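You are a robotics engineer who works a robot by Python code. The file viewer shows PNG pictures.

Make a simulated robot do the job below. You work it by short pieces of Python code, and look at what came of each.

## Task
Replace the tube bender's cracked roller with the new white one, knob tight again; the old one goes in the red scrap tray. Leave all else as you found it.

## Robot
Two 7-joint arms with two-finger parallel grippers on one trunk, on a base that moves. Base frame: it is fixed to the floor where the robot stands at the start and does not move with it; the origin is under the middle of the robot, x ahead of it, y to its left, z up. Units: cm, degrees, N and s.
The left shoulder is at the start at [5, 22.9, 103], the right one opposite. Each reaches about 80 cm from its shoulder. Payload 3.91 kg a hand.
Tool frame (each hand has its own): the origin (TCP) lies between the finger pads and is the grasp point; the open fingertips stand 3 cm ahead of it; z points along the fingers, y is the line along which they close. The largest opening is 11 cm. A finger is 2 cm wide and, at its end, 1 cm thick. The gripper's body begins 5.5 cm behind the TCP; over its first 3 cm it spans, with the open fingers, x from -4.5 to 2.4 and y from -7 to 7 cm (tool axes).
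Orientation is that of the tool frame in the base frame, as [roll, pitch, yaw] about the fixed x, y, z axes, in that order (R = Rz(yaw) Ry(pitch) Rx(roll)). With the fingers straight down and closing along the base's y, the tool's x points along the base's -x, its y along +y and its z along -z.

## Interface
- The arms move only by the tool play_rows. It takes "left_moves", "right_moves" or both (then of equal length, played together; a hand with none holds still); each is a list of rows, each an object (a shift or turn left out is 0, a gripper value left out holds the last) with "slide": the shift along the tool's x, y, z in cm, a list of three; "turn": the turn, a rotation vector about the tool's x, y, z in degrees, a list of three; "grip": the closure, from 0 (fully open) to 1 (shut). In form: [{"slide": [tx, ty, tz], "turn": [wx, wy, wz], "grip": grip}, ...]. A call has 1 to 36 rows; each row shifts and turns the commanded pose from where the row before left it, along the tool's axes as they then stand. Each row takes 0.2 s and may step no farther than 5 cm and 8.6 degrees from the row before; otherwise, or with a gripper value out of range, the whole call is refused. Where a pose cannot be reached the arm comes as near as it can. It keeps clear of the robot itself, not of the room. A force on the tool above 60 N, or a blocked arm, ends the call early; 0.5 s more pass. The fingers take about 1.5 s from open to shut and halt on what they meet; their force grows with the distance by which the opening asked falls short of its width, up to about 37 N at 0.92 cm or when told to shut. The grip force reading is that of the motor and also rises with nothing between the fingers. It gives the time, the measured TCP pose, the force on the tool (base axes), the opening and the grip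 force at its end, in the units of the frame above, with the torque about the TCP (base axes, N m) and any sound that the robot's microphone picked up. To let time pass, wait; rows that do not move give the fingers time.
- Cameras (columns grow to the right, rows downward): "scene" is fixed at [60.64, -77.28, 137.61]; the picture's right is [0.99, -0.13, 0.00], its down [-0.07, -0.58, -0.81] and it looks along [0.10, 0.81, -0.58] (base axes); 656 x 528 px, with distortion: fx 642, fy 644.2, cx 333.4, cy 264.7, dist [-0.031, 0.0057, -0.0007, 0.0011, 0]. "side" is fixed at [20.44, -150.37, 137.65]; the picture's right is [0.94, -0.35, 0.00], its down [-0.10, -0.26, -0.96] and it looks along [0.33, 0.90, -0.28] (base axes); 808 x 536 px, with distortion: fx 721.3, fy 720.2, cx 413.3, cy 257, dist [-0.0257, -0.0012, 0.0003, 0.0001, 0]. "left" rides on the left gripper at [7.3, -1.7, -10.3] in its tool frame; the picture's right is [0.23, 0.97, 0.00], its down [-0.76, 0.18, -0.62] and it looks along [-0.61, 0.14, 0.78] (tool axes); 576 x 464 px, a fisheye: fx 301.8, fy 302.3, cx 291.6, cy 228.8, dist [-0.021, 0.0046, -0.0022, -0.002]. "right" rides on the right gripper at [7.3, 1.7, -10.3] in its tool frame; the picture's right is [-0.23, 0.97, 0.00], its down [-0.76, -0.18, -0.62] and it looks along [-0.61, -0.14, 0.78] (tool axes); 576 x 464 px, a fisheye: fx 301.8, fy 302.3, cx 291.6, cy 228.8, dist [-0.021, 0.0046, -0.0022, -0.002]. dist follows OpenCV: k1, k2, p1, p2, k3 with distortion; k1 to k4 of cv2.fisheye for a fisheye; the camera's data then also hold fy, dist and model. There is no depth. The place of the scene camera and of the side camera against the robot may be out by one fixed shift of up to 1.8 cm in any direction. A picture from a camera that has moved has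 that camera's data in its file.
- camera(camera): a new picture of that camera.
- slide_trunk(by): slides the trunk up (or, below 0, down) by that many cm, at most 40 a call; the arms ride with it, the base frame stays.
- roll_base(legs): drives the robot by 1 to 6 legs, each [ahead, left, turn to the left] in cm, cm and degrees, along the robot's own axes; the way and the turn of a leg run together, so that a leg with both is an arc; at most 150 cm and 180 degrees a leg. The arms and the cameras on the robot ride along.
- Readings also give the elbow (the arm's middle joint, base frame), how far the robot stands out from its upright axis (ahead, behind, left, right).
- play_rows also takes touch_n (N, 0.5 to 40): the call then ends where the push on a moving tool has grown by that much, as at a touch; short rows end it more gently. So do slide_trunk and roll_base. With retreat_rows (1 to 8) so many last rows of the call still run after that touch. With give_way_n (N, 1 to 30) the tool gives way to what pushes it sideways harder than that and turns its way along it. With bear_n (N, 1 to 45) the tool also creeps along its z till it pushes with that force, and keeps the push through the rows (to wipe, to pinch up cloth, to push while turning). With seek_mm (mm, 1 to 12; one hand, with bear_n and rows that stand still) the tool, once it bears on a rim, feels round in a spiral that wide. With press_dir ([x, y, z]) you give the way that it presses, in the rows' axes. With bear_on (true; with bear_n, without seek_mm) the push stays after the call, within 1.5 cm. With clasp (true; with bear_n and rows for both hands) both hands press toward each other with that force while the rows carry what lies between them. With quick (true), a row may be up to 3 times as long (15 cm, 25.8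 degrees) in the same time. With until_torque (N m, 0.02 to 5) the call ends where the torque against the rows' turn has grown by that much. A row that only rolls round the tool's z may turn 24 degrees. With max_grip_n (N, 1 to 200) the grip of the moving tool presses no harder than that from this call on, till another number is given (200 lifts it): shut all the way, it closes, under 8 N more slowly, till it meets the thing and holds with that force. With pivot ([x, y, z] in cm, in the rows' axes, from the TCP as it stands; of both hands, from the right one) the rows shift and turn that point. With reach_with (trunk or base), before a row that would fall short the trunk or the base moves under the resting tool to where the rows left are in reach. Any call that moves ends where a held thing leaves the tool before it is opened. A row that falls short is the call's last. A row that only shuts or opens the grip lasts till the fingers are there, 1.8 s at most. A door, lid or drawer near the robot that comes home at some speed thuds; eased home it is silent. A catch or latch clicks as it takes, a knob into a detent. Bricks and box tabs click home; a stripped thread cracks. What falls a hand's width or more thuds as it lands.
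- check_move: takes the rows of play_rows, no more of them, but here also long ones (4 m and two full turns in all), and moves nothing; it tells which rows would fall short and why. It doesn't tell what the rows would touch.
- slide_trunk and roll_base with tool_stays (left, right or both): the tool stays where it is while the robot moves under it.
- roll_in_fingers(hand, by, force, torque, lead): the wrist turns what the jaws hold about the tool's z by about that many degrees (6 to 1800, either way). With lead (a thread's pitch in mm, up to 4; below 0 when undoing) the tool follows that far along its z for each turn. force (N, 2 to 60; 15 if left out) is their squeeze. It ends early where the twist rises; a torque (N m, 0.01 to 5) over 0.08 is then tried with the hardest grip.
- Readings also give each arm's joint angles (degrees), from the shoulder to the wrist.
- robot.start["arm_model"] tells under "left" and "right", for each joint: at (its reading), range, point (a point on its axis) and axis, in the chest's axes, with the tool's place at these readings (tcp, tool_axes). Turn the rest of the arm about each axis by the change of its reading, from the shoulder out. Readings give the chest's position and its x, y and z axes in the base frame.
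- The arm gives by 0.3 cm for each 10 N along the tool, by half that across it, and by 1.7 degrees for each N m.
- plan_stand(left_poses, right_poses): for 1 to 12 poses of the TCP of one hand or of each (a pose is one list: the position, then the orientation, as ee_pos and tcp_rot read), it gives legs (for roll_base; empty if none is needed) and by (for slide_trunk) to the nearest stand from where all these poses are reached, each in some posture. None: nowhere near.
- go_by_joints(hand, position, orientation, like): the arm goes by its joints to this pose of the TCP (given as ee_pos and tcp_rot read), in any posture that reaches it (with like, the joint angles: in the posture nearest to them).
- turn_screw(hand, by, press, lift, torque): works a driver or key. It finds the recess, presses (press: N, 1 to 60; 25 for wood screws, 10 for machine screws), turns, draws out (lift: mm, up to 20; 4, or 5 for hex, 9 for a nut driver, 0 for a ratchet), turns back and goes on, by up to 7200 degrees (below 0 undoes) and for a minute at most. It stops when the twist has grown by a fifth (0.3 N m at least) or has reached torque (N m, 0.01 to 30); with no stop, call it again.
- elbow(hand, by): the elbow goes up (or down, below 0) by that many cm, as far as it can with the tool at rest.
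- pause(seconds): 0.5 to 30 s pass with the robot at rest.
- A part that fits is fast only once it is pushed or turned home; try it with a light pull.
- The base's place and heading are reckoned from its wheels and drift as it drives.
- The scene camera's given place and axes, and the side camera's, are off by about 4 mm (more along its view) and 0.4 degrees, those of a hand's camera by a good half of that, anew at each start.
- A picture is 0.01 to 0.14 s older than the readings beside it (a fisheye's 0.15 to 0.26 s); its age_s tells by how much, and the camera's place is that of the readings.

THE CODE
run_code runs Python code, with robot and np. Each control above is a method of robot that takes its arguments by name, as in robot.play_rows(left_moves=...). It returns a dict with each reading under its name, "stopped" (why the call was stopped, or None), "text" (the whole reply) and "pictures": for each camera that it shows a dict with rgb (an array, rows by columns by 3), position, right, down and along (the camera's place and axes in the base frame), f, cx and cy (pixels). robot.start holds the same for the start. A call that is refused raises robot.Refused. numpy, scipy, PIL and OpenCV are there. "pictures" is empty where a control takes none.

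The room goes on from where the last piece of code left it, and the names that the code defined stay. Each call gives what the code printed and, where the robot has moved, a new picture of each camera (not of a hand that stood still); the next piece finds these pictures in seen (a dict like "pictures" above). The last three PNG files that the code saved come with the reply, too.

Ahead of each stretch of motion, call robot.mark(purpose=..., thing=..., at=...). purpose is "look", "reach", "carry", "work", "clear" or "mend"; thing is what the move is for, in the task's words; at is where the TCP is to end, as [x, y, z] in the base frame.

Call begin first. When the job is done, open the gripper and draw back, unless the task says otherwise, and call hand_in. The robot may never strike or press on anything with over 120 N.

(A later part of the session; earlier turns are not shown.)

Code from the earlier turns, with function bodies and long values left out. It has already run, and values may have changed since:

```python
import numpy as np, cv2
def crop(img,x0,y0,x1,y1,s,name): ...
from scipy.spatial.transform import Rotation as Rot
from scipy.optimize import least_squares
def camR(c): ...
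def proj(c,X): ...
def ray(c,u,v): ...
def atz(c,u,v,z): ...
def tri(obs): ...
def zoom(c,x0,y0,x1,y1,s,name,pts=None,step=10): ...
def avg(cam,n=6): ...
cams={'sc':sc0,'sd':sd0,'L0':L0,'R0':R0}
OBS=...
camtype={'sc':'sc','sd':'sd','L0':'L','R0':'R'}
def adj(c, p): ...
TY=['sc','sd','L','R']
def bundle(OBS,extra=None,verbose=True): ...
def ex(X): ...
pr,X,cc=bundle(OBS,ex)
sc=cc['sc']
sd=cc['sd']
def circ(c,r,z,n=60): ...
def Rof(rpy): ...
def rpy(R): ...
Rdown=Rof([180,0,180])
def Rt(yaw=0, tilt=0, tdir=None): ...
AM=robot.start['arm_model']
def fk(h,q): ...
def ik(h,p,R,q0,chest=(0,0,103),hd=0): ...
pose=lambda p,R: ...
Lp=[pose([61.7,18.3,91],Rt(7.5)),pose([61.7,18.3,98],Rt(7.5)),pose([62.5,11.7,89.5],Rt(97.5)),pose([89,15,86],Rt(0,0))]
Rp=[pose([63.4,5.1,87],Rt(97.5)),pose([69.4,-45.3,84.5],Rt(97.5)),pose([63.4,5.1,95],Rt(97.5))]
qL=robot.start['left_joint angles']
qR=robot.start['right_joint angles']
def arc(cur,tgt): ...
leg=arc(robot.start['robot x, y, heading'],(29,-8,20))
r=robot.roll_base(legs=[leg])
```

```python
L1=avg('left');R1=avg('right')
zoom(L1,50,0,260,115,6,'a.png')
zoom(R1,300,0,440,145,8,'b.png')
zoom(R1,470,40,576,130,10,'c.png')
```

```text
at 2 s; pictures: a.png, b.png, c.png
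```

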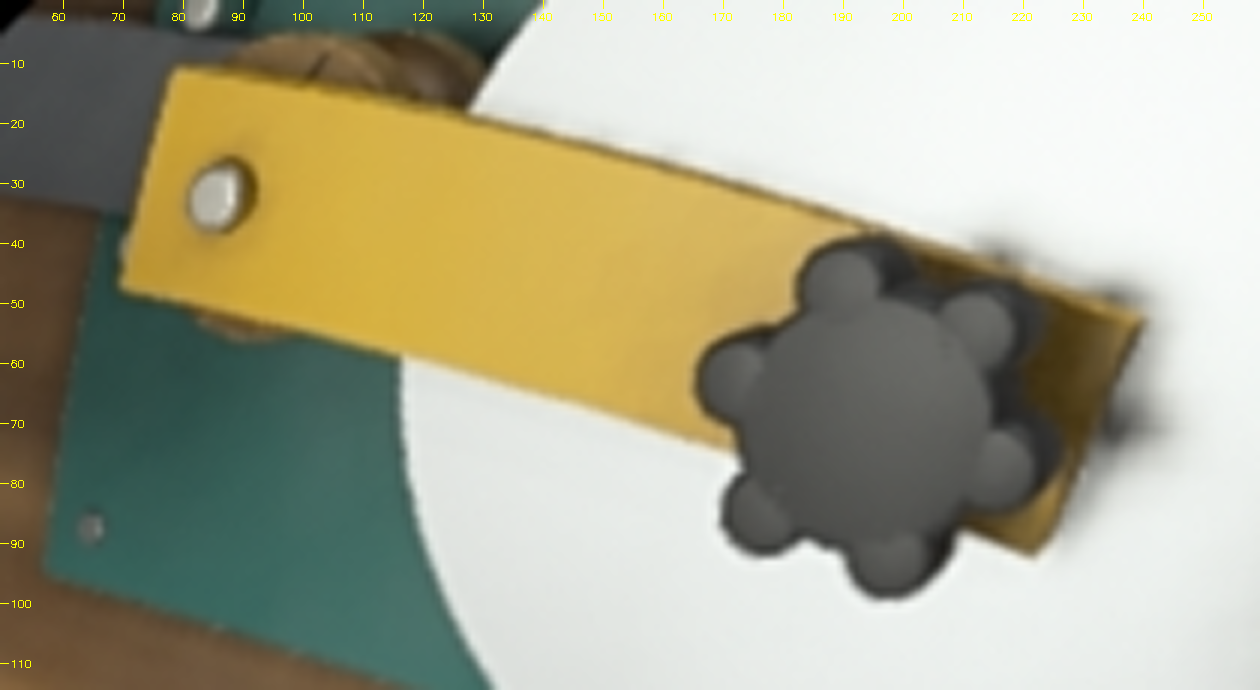

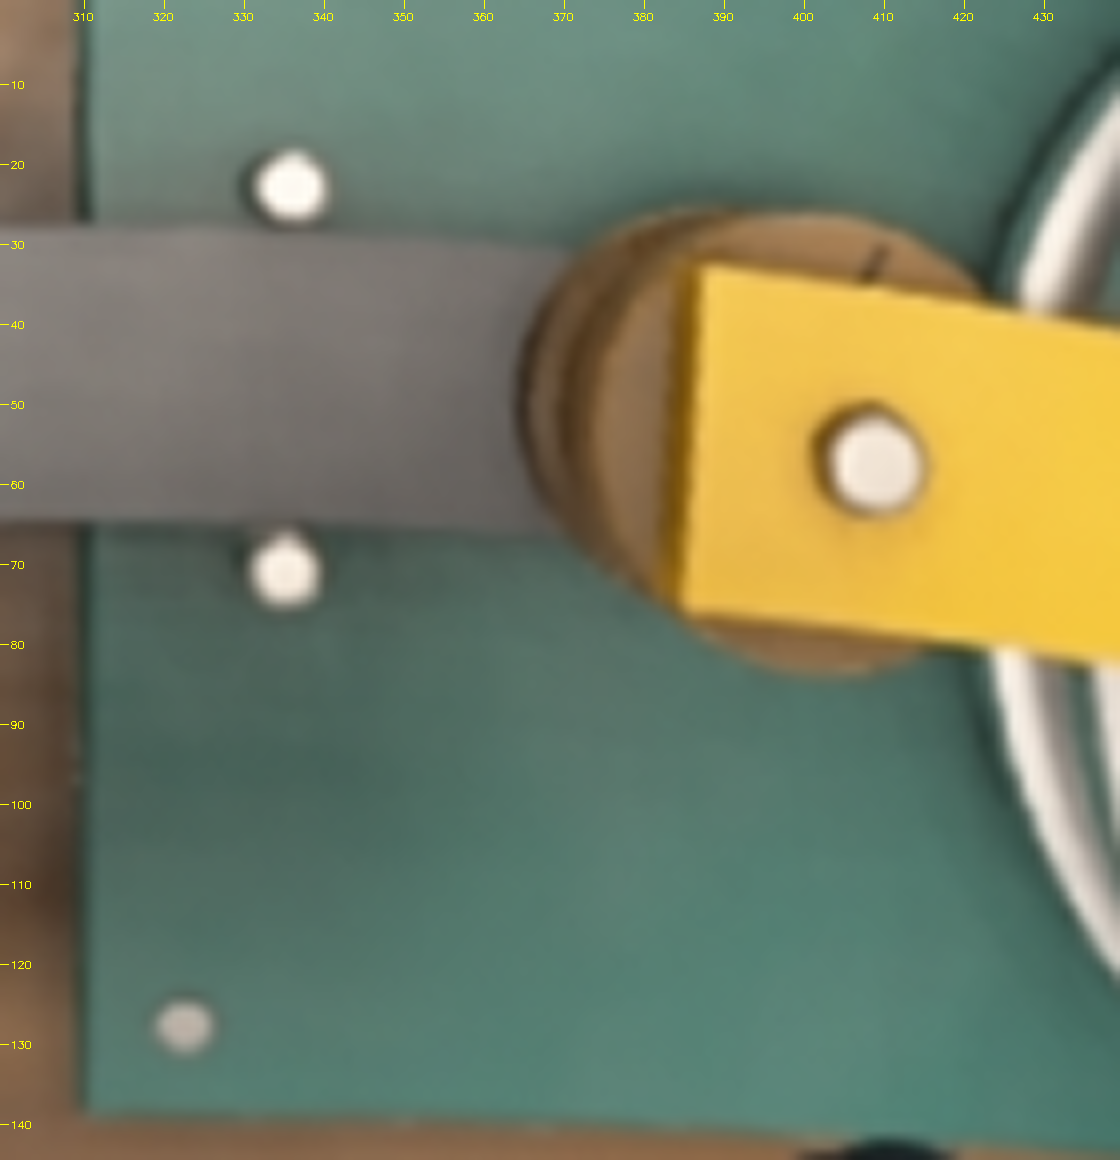

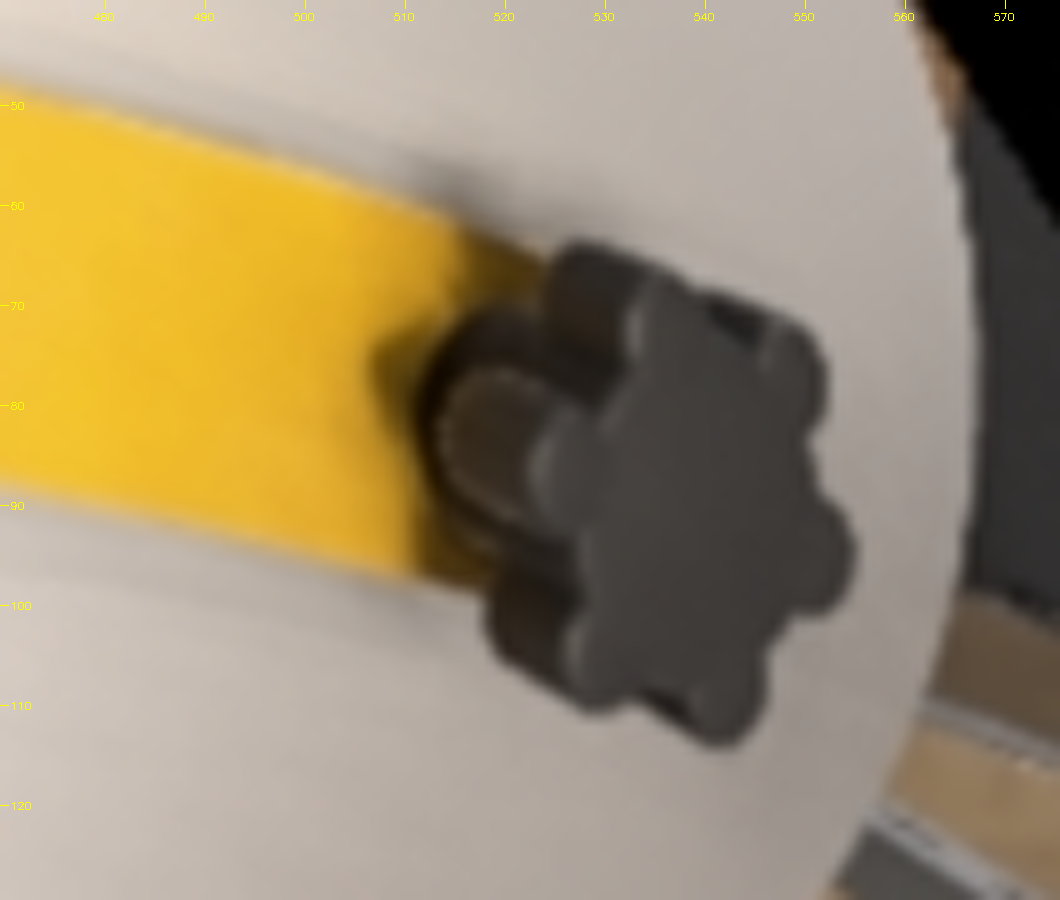

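```python
cams['L1']=L1;cams['R1']=R1;camtype['L1']='L';camtype['R1']='R'
OBS['pin'].update({'L1':(85.2,32.5),'R1':(409.2,57.5)})
OBS['lk_nl'].update({'L1':(78.3,10.7),'R1':(387.3,32.5)})
OBS['lk_nr'].update({'L1':(69.5,47.5),'R1':(384.8,75.8)})
OBS['lk_fl'].update({'L1':(239.5,53)})
OBS['screw2'].update({'L1':(64.5,87.3),'R1':(322.6,127.7)})
OBS['pc2'].update({'L1':(56.7,95),'R1':(310.5,138.3)})
OBS['stopL'].update({'R1':(336,22.7)});OBS['stopR'].update({'R1':(335.2,71)})
OBS['knob'].update({'L1':(193.8,70),'R1':(539.1,90.8)})
OBS['g1'].update({'R1':(225.5,31.5)});OBS['g2'].update({'R1':(228,69)})
OBS['sh_bl'].update({'R1':(284.5,169),'L1':(43.5,114)})
OLD={'sc','sd','L0','R0'}
def drift(c,d):
    Rz=Rot.from_euler('z',d[2],degrees=True).as_matrix(); o=np.array([29,-8,0.]); e=dict(c)
    e['position']=Rz@(c['position']-o)+o+[d[0],d[1],0]
    for k in('right','down','along'): e[k]=Rz@c[k]
    return e
def bundle(OBS,extra=None,verbose=True):
    names=list(OBS)
    X0=np.concatenate([tri([(cams[c],*p) for c,p in OBS[k].items()])[0] for k in names])
    def unpack(v):
        sh=v[:3]; pr={t:v[3+6*i:9+6*i].copy() for i,t in enumerate(TY)}
        raw={t:pr[t].copy() for t in TY}
        for t in('sc','sd'): pr[t][:3]+=sh
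        cc={n:adj(c,pr[camtype[n]]) for n,c in cams.items()}
        for n in OLD: cc[n]=drift(cc[n],v[27:30])
        return sh,pr,raw,dict(zip(names,v[30:].reshape(-1,3))),cc
    def f(v):
        sh,pr,raw,X,cc=unpack(v); r=list(sh/1.0)+list(v[27:30]/1.0)
        for t in TY:
            s=(0.35,0.35) if t in('sc','sd') else (0.18,0.2)
            r+=list(raw[t][:3]/s[0])+list(raw[t][3:]/s[1])
        for k in names:
            for c,p in OBS[k].items(): r+=list((proj(cc[c],X[k])[0]-p)/0.5)
        if extra: r+=list(extra(X))
        return np.array(r)
    s=least_squares(f,np.concatenate([np.zeros(30),X0]),loss='soft_l1',f_scale=2)
    sh,pr,raw,X,cc=unpack(s.x)
    if verbose:
        print('shift',sh.round(2),'drift',s.x[27:30].round(2)); [print(t,pr[t].round(2)) for t in TY]
        for k in names: print(k,X[k].round(2),{c:(proj(cc[c],X[k])[0]-p).round(1).tolist() for c,p in OBS[k].items()})
    return pr,X,cc
pr,X,cc=bundle(OBS,ex)
lob=np.array([atz(cc['L1'],*p,X['knob'][2]) for p in [(189.5,47.2),(212,54.5),(215.8,77.2),(197.3,93),(176.2,85.5),(171.8,62.5)]])
m=lob.mean(0);print(m,np.degrees(np.arctan2(lob[:,1]-m[1],lob[:,0]-m[0])).round(1),np.hypot(*(lob-m)[:,:2].T).round(2))
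print(atz(cc['L1'],222,92,X['lk_fl'][2]))
```

```text
shift [-0.57 -0.24 -1.14] drift [ 0.01 -0.14 -0.23]
sc [-0.6  -0.05 -1.34  0.05  0.    0.03]
sd [-0.61 -0.48 -1.06  0.04 -0.17 -0.21]
L [-0.13 -0.07  0.04  0.03 -0.4  -0.07]
R [ 0.14  0.06 -0.09 -0.5   0.22  0.09]
screw1 [52.44 -3.27 81.04] {'sc': [0.2, -0.1], 'sd': [0.2, -0.5], 'R0': [-0.4, -0.5], 'L0': [0.3, 0.1]}
pc1 [51.21 -4.88 80.84] {'sc': [0.2, 0.0], 'sd': [-0.4, -0.2], 'R0': [-0.3, 0.3], 'L0': [0.4, -0.2]}
pc2 [75.38 -1.8  80.84] {'sc': [-0.1, -0.2], 'sd': [0.3, -0.2], 'L1': [0.3, -0.8], 'R1': [-0.1, 0.6]}
screw2 [73.77 -0.61 81.03] {'sc': [0.1, -0.0], 'sd': [0.0, -0.0], 'L1': [-0.2, -0.4], 'R1': [0.2, 0.2]}
stopL [61.67 -1.13 82.49] {'sc': [0.1, -0.0], 'sd': [-0.1, 0.1], 'R0': [-0.8, 0.1], 'R1': [0.5, 0.0]}
stopR [66.82 -0.5  82.49] {'sc': [-0.0, 0.0], 'sd': [0.0, -0.1], 'R1': [0.0, -0.0]}
b1 [47.93 23.48 86.3 ] {'sc': [-0.3, -0.1], 'L0': [-0.1, 0.2], 'R0': [0.1, 0.2], 'sd': [-0.5, 0.2]}
b2 [49.53 23.72 86.31] {'sc': [0.3, -0.3], 'L0': [0.1, -0.4], 'R0': [-0.3, 0.1], 'sd': [0.2, -0.2]}
b3 [47.33 27.19 86.32] {'sc': [-0.2, 0.5], 'L0': [0.1, 0.3], 'sd': [-0.2, 0.4]}
b4 [48.97 27.48 86.3 ] {'sc': [-0.4, 0.2], 'L0': [0.0, 0.3]}
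lk_fl [59.55 20.33 87.53] {'sc': [0.3, -0.4], 'L0': [0.1, 0.0], 'R0': [0.9, -2.2], 'sd': [-0.1, -0.2], 'L1': [-0.9, 0.1]}
knob [61.85 18.12 90.91] {'sc': [0.1, -0.0], 'R0': [-0.6, -0.3], 'sd': [0.2, 0.1], 'L1': [-0.0, -0.3], 'R1': [0.6, 0.4]}
g1 [ 63.68 -11.94  82.25] {'sc': [0.1, -0.4], 'L0': [-0.1, 0.1], 'sd': [-1.0, 1.1], 'R1': [-0.1, 0.2]}
g2 [ 67.75 -11.46  82.26] {'sc': [-0.8, -0.2], 'L0': [0.7, 0.3], 'sd': [0.1, 0.5], 'R1': [-0.4, 0.2]}
tc [43.88 31.95 79.65] {'sc': [-0.1, -0.2], 'L0': [-0.1, 0.1]}
lk_nl [61.81  2.62 87.55] {'sc': [0.2, 0.6], 'sd': [-0.2, 0.1], 'L1': [-0.1, 0.1], 'R1': [0.2, -0.1]}
lk_nr [65.78  3.15 87.53] {'sc': [-0.0, 0.2], 'sd': [0.8, -0.3], 'L1': [0.0, -0.1], 'R1': [0.2, -0.1]}
pin [63.55  4.86 87.94] {'sc': [0.3, -0.1], 'sd': [0.3, 0.1], 'L1': [-0.0, -0.2], 'R1': [0.1, -0.1]}
tc2 [ 55.   -53.22  79.66] {'sd': [0.1, 0.0], 'R0': [0.0, -0.2]}
tc2b [ 54.96 -53.26  77.18] {'sd': [-0.1, 0.1], 'R0': [0.0, 0.2]}
sh_bl [79.93 -4.35 80.14] {'sc': [0.3, 0.6], 'sd': [-0.4, -0.4], 'R1': [0.1, -0.5], 'L1': [-0.1, 0.6]}
sh_tl [ 94.53  -1.48 106.34] {'sc': [-0.3, -0.1], 'sd': [0.7, 0.1]}
sh_br [ 88.9  -45.61  80.13] {'sc': [-0.0, 0.1], 'sd': [0.0, -0.4]}
[61.8791149  18.09707219 90.90638885] [-142.6  157.2   98.7   36.6  -22.1  -83.6] [1.94 1.95 1.95 1.98 1.97 1.97]
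[63.46101972 20.8104999  87.53107423]
at 2 s; pictures: none, as the robot has not moved
```

```python
from scipy.spatial.transform import Slerp
ST={}
def upd(r):
    for k,v in r.items():
        if k not in('pictures','text'): ST[k]=v
    return r
upd(r)
def cur(h): return np.array(ST[h+'_ee_pos'],float),Rof(ST[h+'_tcp_rot'])
def poses2rows(p0,R0,PS,G=None):
    rows=[];p,R=p0,R0
    for i,(q,Q) in enumerate(PS):
        row={'slide':[float(x) for x in R.T@(q-p)],'turn':[float(x) for x in np.degrees(Rot.from_matrix(R.T@Q).as_rotvec())]}
        if G is not None and G[i] is not None: row['grip']=float(G[i])
        rows.append(row);p,R=q,Q
    return rows
def plan(h,wps,v=3.5,w=8.0,rad=4,n=None,start=None):
    # wps: [(pos,R or None)], corners rounded, eased at both ends
    p0,R0=start or cur(h); P=[p0];Rs=[R0]
    for p,R in wps: P.append(np.array(p,float));Rs.append(Rs[-1] if R is None else R)
    ds=[max(np.linalg.norm(P[i+1]-P[i])/v,np.degrees(Rot.from_matrix(Rs[i].T@Rs[i+1]).magnitude())/w,1e-3) for i in range(len(P)-1)]
    T=np.concatenate([[0],np.cumsum(ds)]); P=np.array(P); sl=Slerp(T,Rot.from_matrix(np.array(Rs)))
    lin=lambda t:np.array([np.interp(t,T,P[:,k]) for k in range(3)])
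    def pos(t):
        for i in range(1,len(T)-1):
            b=min(rad/v,ds[i-1]/2,ds[i]/2)
            if abs(t-T[i])<b:
                s=(t-T[i]+b)/(2*b); return (1-s)**2*lin(T[i]-b)+2*s*(1-s)*P[i]+s*s*lin(T[i]+b)
        return lin(t)
    N=n or int(np.ceil(T[-1]+2)); a=min(2.0,N/2)
    tt=np.linspace(0,N,N*20+1); sp=np.minimum(1,np.minimum(tt,N-tt)/a); s=np.cumsum(sp); s=s/s[-1]*T[-1]
    ts=np.minimum(s[20::20],T[-1])
    return p0,R0,[(pos(t),sl(t).as_matrix()) for t in ts]
def rowsfor(h,wps,grip=None,gfrom=0,**k):
    p0,R0,PS=plan(h,wps,**k); N=len(PS); G=None
    if grip is not None:
        g0=1-ST[h+'_width']/11; i0=int(gfrom*N); m=max(1,min(N-i0,5))
        G=[None if i<i0 else float(np.clip(g0+(grip-g0)*min(1,(i-i0+1)/m),0,1)) for i in range(N)]
    return poses2rows(p0,R0,PS,G)
def show(r,h):
    print('t',r['clock'],'stopped',r['stopped'])
    for hh in ([h] if h!='both' else ['left','right']):
        print(hh,r[hh+'_ee_pos'],r[hh+'_tcp_rot'],'F',r[hh+'_ft_force'],'M',r[hh+'_moment'],'w',r[hh+'_width'],'gf',r[hh+'_gripper_force'],'q',r[hh+'_joint angles'],'el',r[hh+'_elbow'])
    known=('clock','left_','right_','trunk travel','robot x','stands out','chest ')
    for l in r['text'].split('\n'):
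        if not l.startswith(known): print('  |',l)
def play(h,rows,**k):
    r=upd(robot.play_rows(**{h+'_moves':rows},**k)); show(r,h); return r
def gw(w): return 1-w/11
KN=np.array([61.82,18.1,91.3])
rows=rowsfor('left',[(KN+[0,0,6.5],Rt(-22.6)),(KN,None)],grip=gw(7.5),rad=3)
print(len(rows),robot.check_move(left_moves=rows)['text'])
robot.mark(purpose='reach',thing="the knob",at=KN.tolist())
r=play('left',rows)
```

```text
10 every row is in reach
t 4.4 stopped None
left [61.88, 18.07, 91.12] [-179.9, -0.3, 157.5] F [0.0, -0.5, -0.6] M [-0.01, -0.04, 0.02] w 7.51 gf 0.2 q [102.1, 41.2, -90.3, 113.5, 101.7, -93.6, 30.5] el [42.62, 40.87, 108.05]
  | left joints allow a turn about the tool's z of: [200.0, -140.0]
at 4 s; pictures: scene, left, side
```

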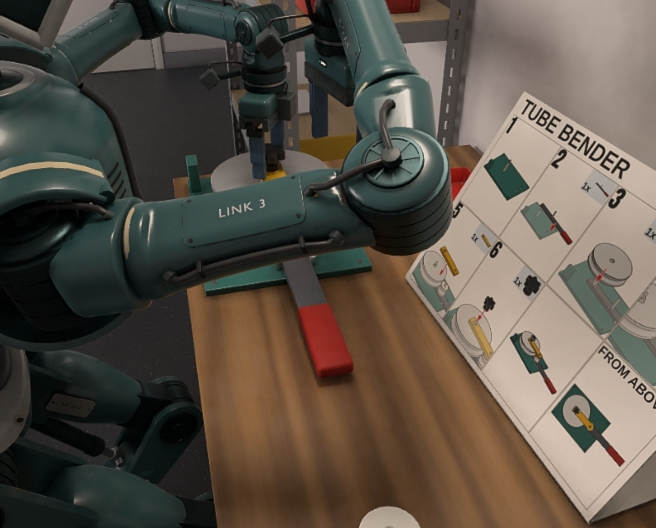

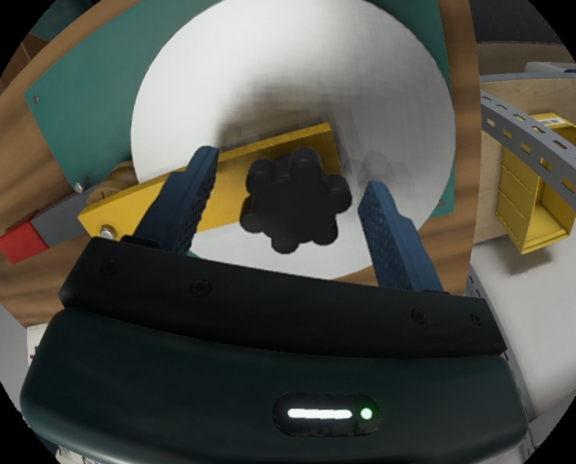

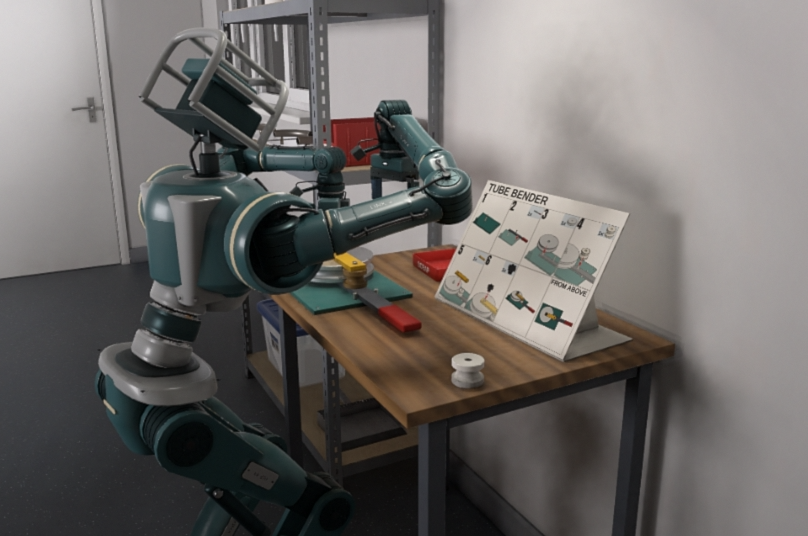

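```python
L2=avg('left'); c=adj(L2,pr['L'])
def knobpts(ctr,z,a0):
    return np.concatenate([circ([ctr[0]+1.96*np.cos(np.radians(a0+60*k)),ctr[1]+1.96*np.sin(np.radians(a0+60*k))],0.6,z,16) for k in range(6)])
p,R=cur('left')
def fingerpts(h):
    p,R=cur(h);w=ST[h+'_width']/2
    return np.array([p+R@np.array([x,s*w,z]) for s in(-1,1) for x in(-1,1) for z in np.arange(-1,3.01,.25)])
b=dict(L2);b['rgb']=(255*(L2['rgb']/255.)**0.55).astype(np.uint8)
zoom(b,180,110,420,290,5,'a.png',pts=proj(c,np.concatenate([knobpts(X['knob'],90.9,37.4),fingerpts('left')])))
r=upd(robot.camera(camera='left')) if False else None
print(L2['position'],p)
```

```text
[ 54.48  19.34 101.62] [61.88 18.07 91.12]
at 4 s; pictures: a.png
```

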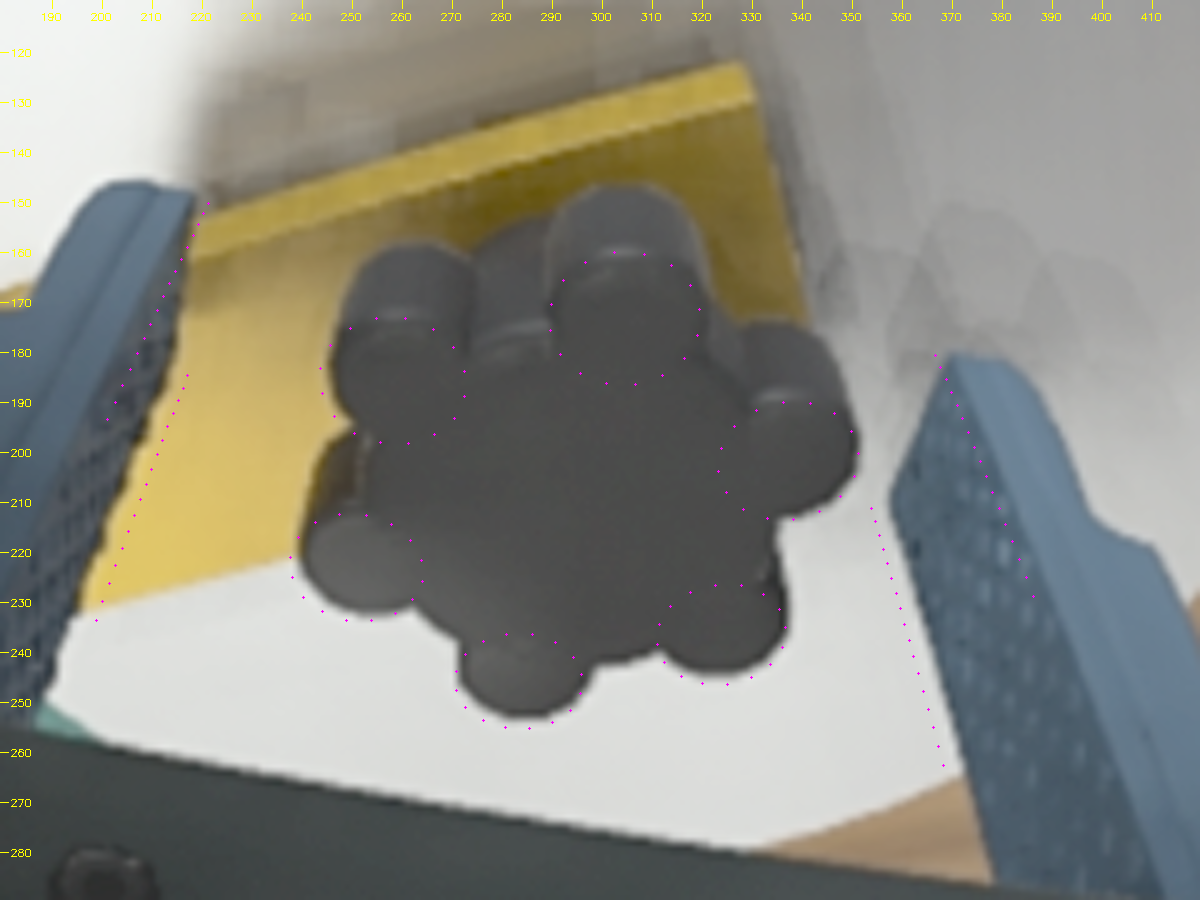

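```python
robot.mark(purpose='work',thing="the knob: unscrew it",at=KN.tolist())
r=play('left',[{'grip':1.0}])
r=play('left',[{'turn':[0,0,-2]},{'turn':[0,0,-2]}])
```

```text
t 5.7 stopped None
left [61.96, 18.12, 91.1] [180.0, 0.1, 157.5] F [2.8, 1.5, -0.8] M [-0.01, 0.0, -0.01] w 4.58 gf 36.7 q [102.1, 41.4, -90.2, 113.6, 101.4, -93.6, 30.5] el [42.22, 40.66, 108.13]
  | left joints allow a turn about the tool's z of: [200.0, -140.0]
t 6.4 stopped None
left [61.96, 18.12, 91.1] [179.9, 0.1, 160.5] F [0.3, 4.3, -0.4] M [-0.01, -0.03, -0.39] w 4.58 gf 36.8 q [102.1, 41.3, -90.2, 113.5, 101.4, -93.6, 33.5] el [42.22, 40.66, 108.13]
  | left joints allow a turn about the tool's z of: [200.0, -140.0]
at 6 s; pictures: scene, left, side
```

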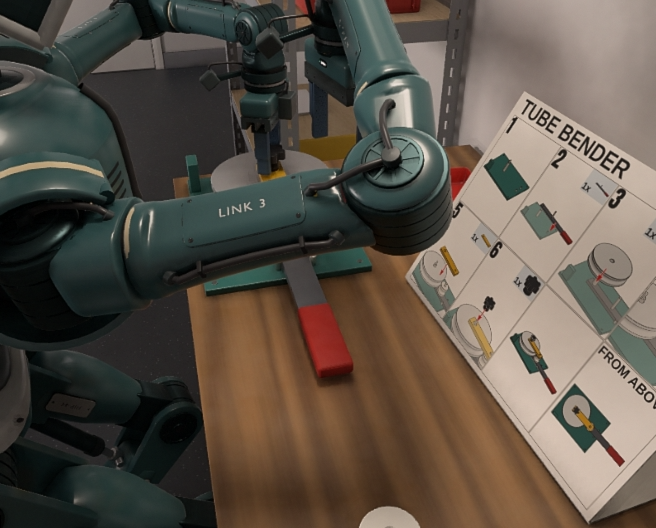

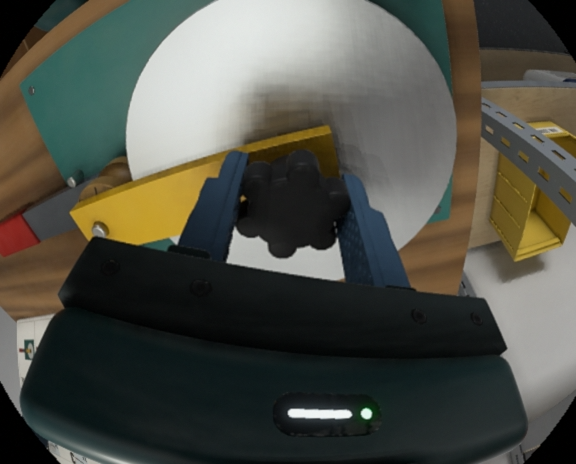

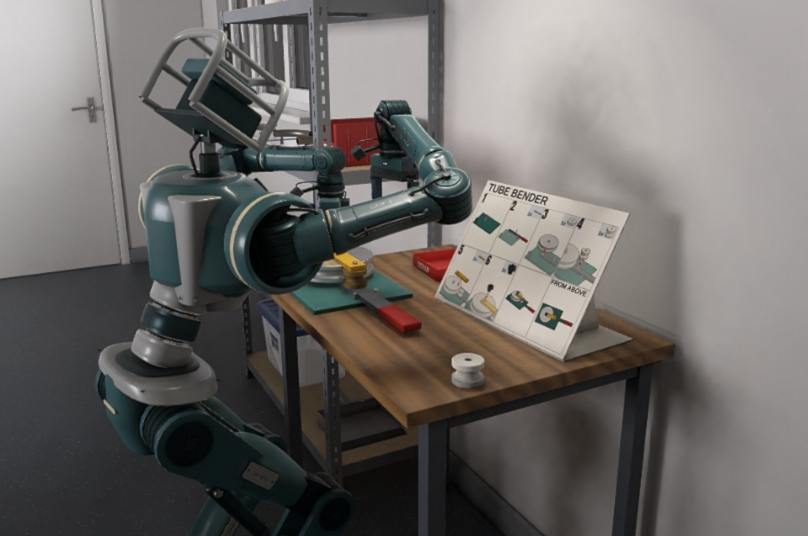

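```python
r=upd(robot.roll_in_fingers(hand='left',by=-720,force=20,torque=1.0,lead=-1.25));show(r,'left')
L3=avg('left',3);sc1=avg('scene',3)
zoom(sc1,230,120,330,190,10,'a.png')
b=dict(L3);b['rgb']=(255*(L3['rgb']/255.)**0.55).astype(np.uint8)
zoom(b,180,110,420,290,5,'b.png')
```

```text
t 65.4 stopped None
left [62.22, 18.16, 91.62] [179.9, 0.4, 160.7] F [-0.5, -1.4, 0.2] M [0.01, -0.02, -0.01] w 6.89 gf 0.1 q [82.2, 37.5, -64.8, 112.9, 92.0, -110.9, 35.4] el [44.41, 39.88, 99.7]
  | fingers rolled: -720.0
  | strokes: 6
at 65 s; pictures: scene, left, side, a.png, b.png
```

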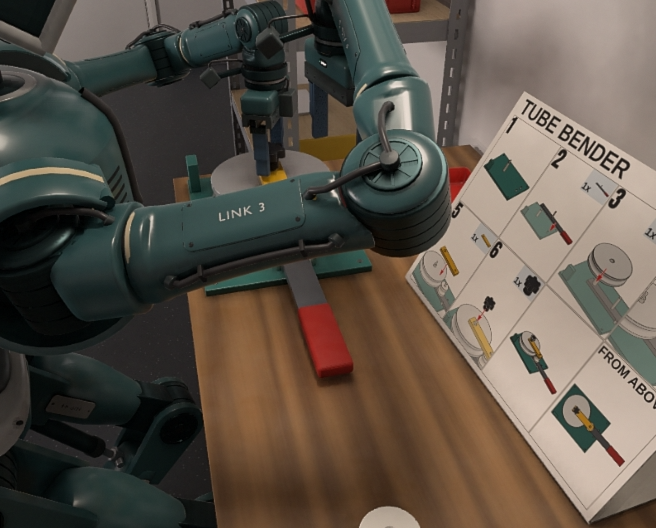

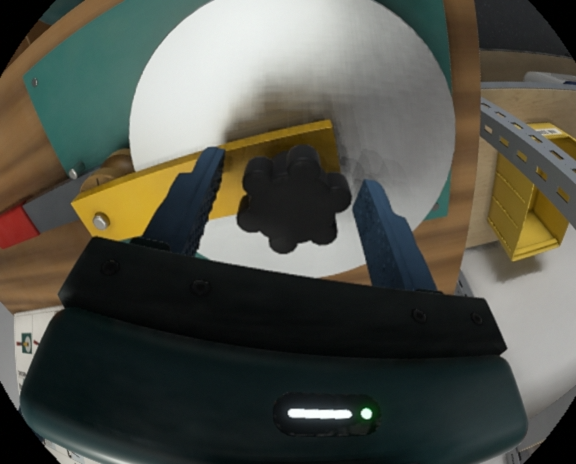

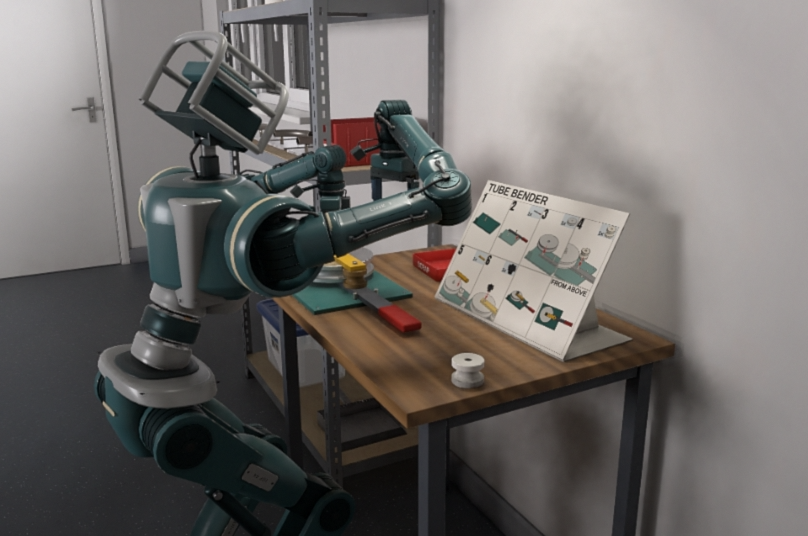

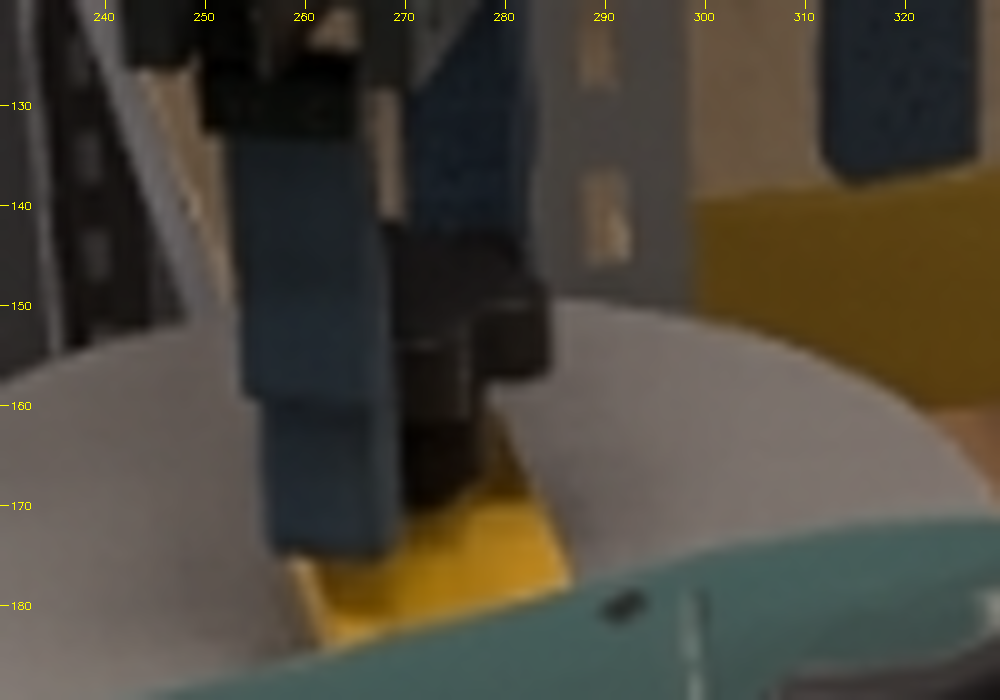

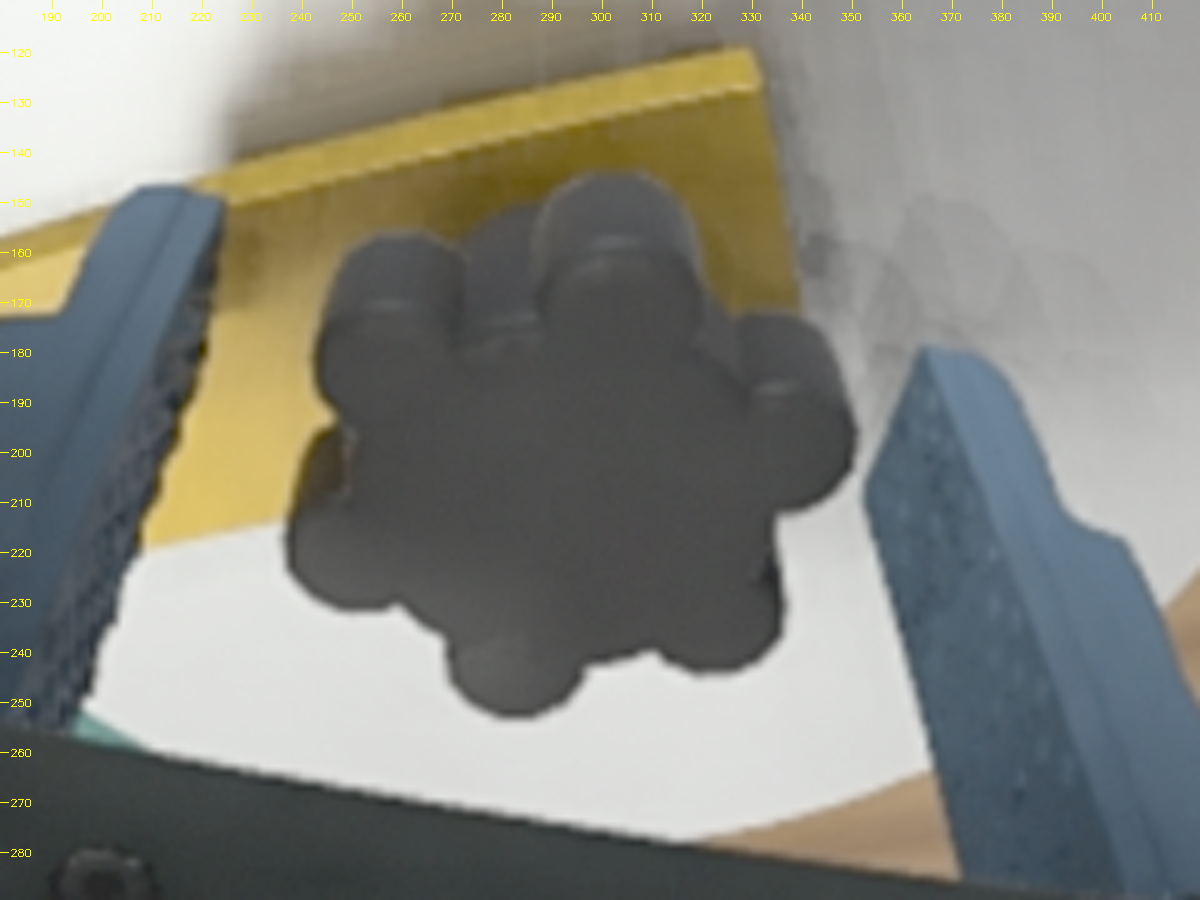

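```python
c2=adj(L2,pr['L']);c3=adj(L3,pr['L'])
print(atz(c2,330.7,129.7,87.53).round(2),atz(c3,332.3,126.5,87.53).round(2),X['lk_fl'].round(2))
print(ST['chest position'],ST['robot x, y, heading'],ST['right_ee_pos'],ST['chest axes'])
zoom(L2,70,190,150,260,10,'a.png');zoom(L3,70,190,150,260,10,'b.png')
```

```text
[59.59 20.37 87.53] [59.82 20.4  87.53] [59.55 20.33 87.53]
[29.07, -8.41, 102.31] [29.46, -8.31, 19.8] [70.63, -4.42, 103.7] [[0.9419, 0.3359, 0.0], [-0.3359, 0.9419, 0.0], [0.0, 0.0, 1.0]]
at 65 s; pictures: a.png, b.png
```

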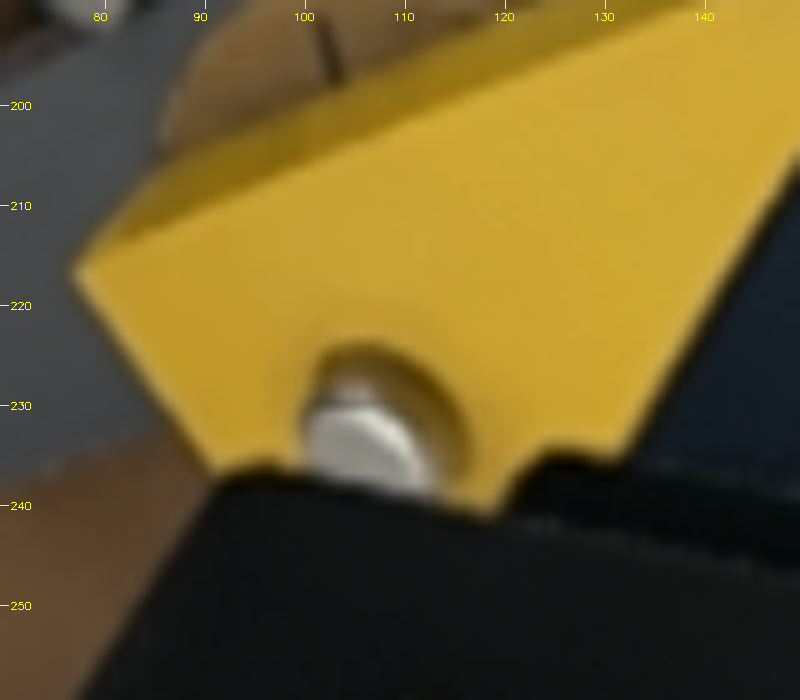

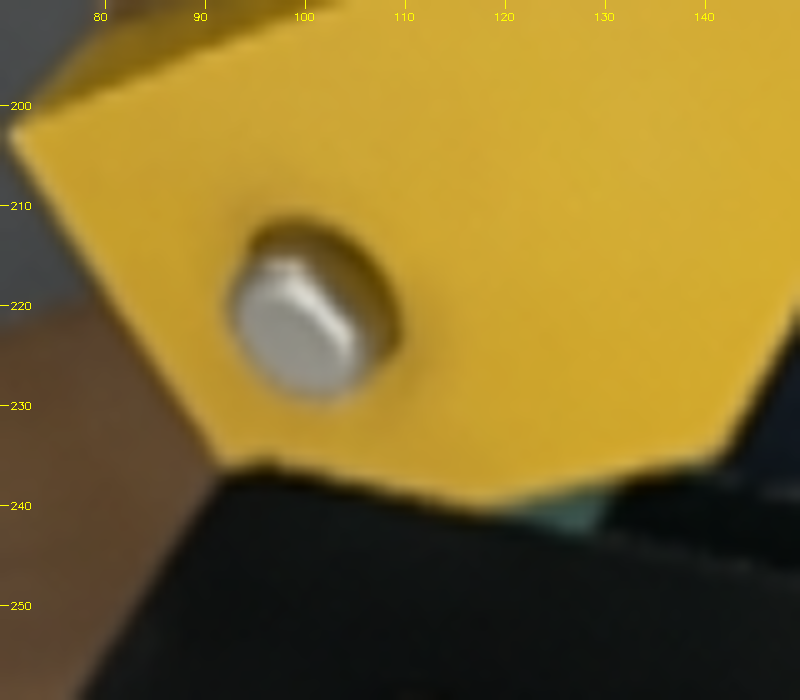

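```python
import datetime
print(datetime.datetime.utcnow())
r=upd(robot.roll_in_fingers(hand='left',by=-1800,force=20,torque=1.0,lead=-1.5));show(r,'left')
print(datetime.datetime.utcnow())
L4=avg('left',3);sc1=avg('scene',3)
zoom(sc1,230,120,330,190,10,'a.png')
```

```text
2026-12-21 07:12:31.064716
t 126.4 stopped it has come off its thread and is still held
left [62.24, 18.05, 92.6] [-179.9, -0.2, -89.1] F [0.3, 1.0, -0.4] M [0.01, 0.04, -0.02] w 4.58 gf 17.8 q [83.9, 37.3, -65.1, 112.3, 93.5, -111.2, 145.8] el [44.35, 39.78, 100.34]
  | fingers rolled: -830.0
  | strokes: 6
  | stopped: it has come off its thread and is still held
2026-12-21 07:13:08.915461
at 126 s; pictures: scene, left, side, a.png
```

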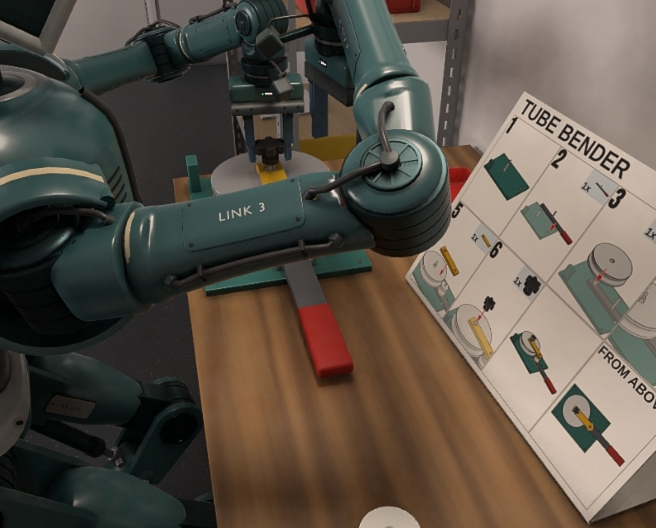

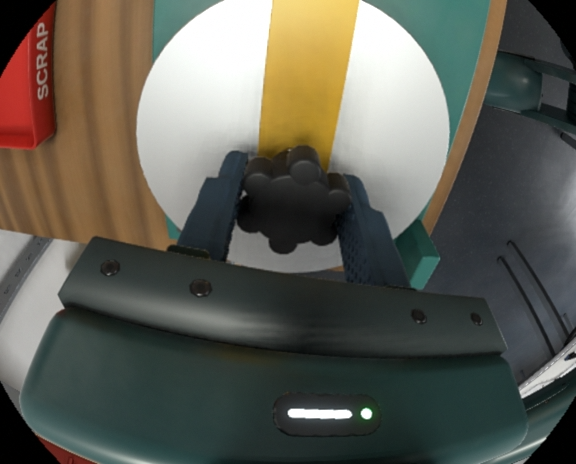

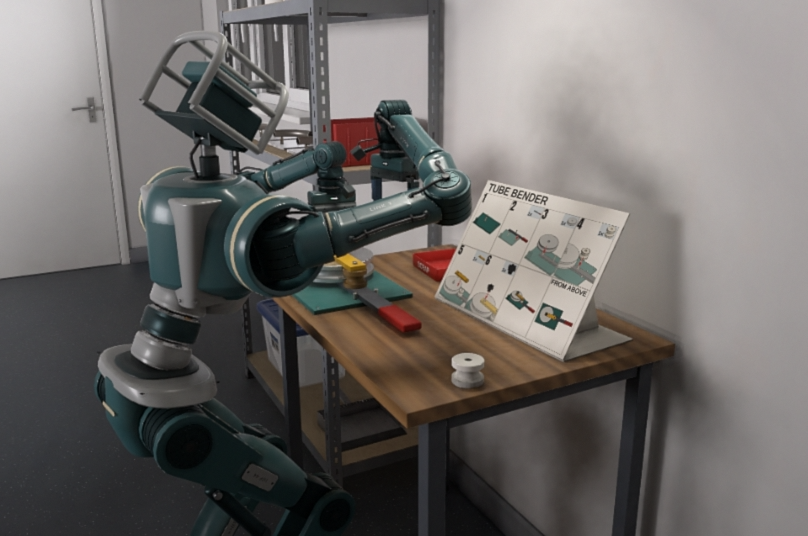

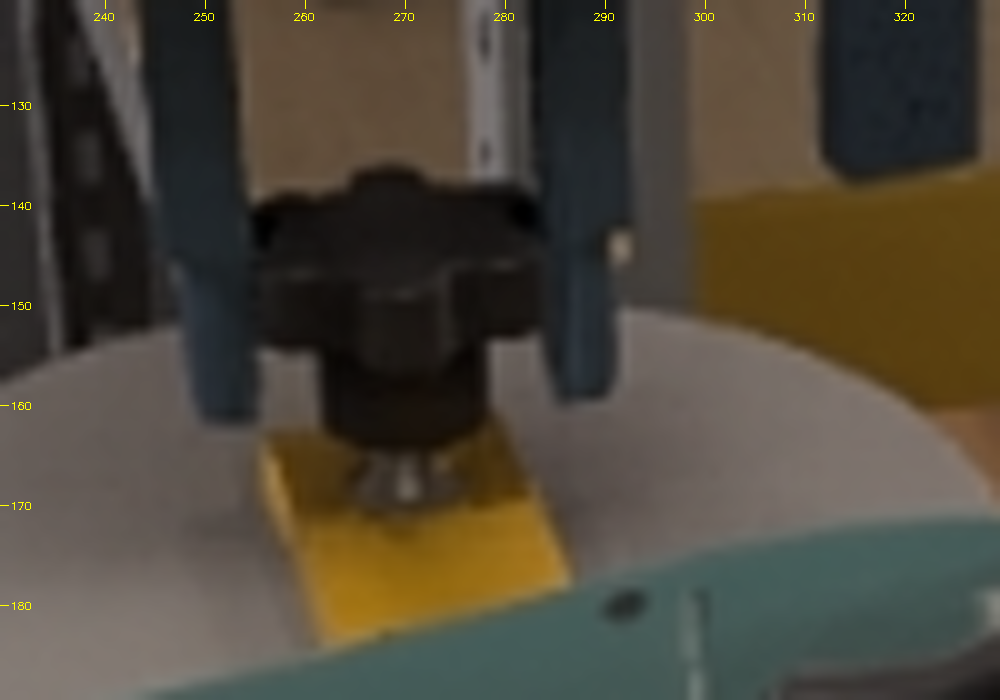

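```python
KOFF=cur('left'); qKOFF=ST['left_joint angles']
p,R=cur('left'); RK=Rt(91)
KD=np.array([78.5,19,83.4])
rows=rowsfor('left',[(p+[0,0,4],None),([78.5,19,95],RK),(KD+[0,0,0.9],None)],rad=4)
print(len(rows),robot.check_move(left_moves=rows)['text'])
robot.mark(purpose='carry',thing="the knob, to the bench",at=KD.tolist())
r=play('left',rows)
r=play('left',[{'slide':[0,0,0.3]}]*6,touch_n=3)
```

```text
11 every row is in reach
t 129.1 stopped None
left [78.45, 19.13, 84.22] [-179.9, -0.2, -89.1] F [-1.0, -1.1, -0.9] M [0.01, -0.02, -0.03] w 4.59 gf 35.7 q [88.3, 19.2, -86.6, 69.5, 87.5, -91.8, 121.5] el [51.22, 32.51, 102.45]
  | left joints allow a turn about the tool's z of: [290.0, -50.0]
t 130.5 stopped stopped in row 5 (left hand): the force on the tool changed by as much as was asked; the commanded pose now lies on the row's line, as far along as the tool got
left [78.38, 19.14, 83.59] [-179.9, -0.2, -89.1] F [0.5, 0.1, 0.7] M [0.04, -0.02, 0.01] w 4.59 gf 35.4 q [87.5, 19.2, -86.7, 69.5, 86.9, -91.2, 121.4] el [51.71, 32.77, 101.78]
  | left joints allow a turn about the tool's z of: [290.0, -50.0]
  | stopped in row 5 (left hand): the force on the tool changed by as much as was asked; the commanded pose now lies on the row's line, as far along as the tool got
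at 131 s; pictures: scene, left, side
```

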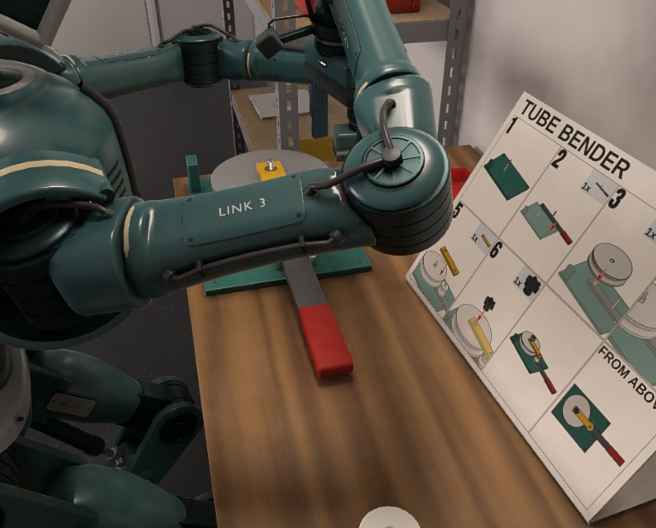

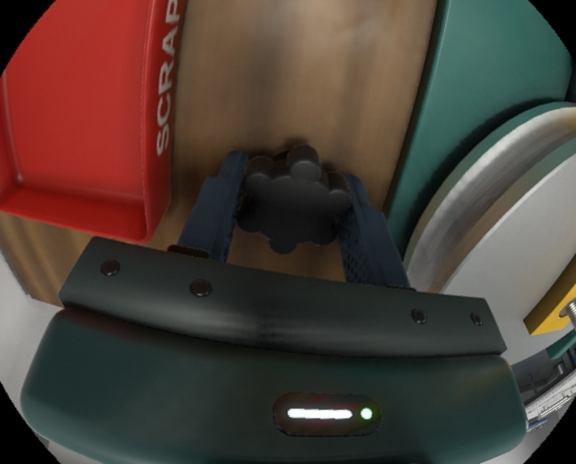

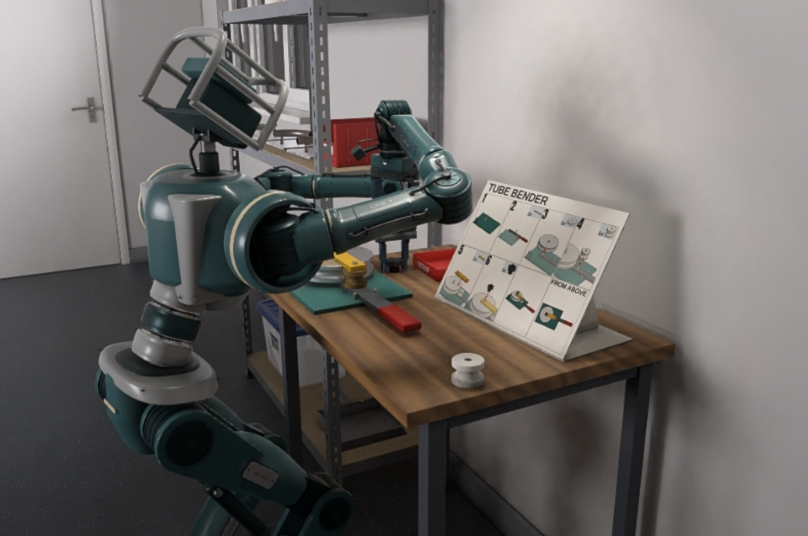

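```python
KSET=cur('left'); L5=avg('left',3)
robot.mark(purpose='clear',thing="the knob",at=[78.4,19.1,83.6])
r=upd(robot.play_rows(left_moves=[{'grip':gw(6.8)}]))
p,R=cur('left'); RL=Rt(97.35); RR=Rt(-82.65)
LK=np.array([62.8,11.7,89.7])
N=16
lrows=rowsfor('left',[(p+[0,0,12.5],None),(LK+[0,0,6.4],RL),(LK+[0,0,0.7],None)],rad=4,n=N)
rrows=rowsfor('right',[([67,-16,102],RR)],grip=gw(8.4),n=N)
print(robot.check_move(left_moves=lrows,right_moves=rrows)['text'])
robot.mark(purpose='reach',thing="the yellow link",at=LK.tolist())
r=upd(robot.play_rows(left_moves=lrows,right_moves=rrows));show(r,'both')
```

```text
every row is in reach
t 135.0 stopped None
left [62.9, 11.48, 90.27] [179.9, 0.2, -82.4] F [0.4, 1.1, 0.1] M [-0.02, 0.01, 0.01] w 6.78 gf 0.0 q [99.5, 30.1, -89.2, 111.8, 99.8, -92.3, 159.9] el [47.25, 37.06, 107.64]
right [66.89, -16.01, 101.92] [179.8, 0.1, 97.5] F [-0.8, -0.1, -0.2] M [0.01, 0.03, 0.02] w 8.41 gf 0.1 q [126.5, 53.7, -94.9, 121.4, -58.7, 99.8, -8.4] el [64.65, -45.45, 114.77]
  | left joints allow a turn about the tool's z of: [330.0, -10.0]
  | right joints allow a turn about the tool's z of: [200.0, -170.0]
at 135 s; pictures: scene, right, left, side
```

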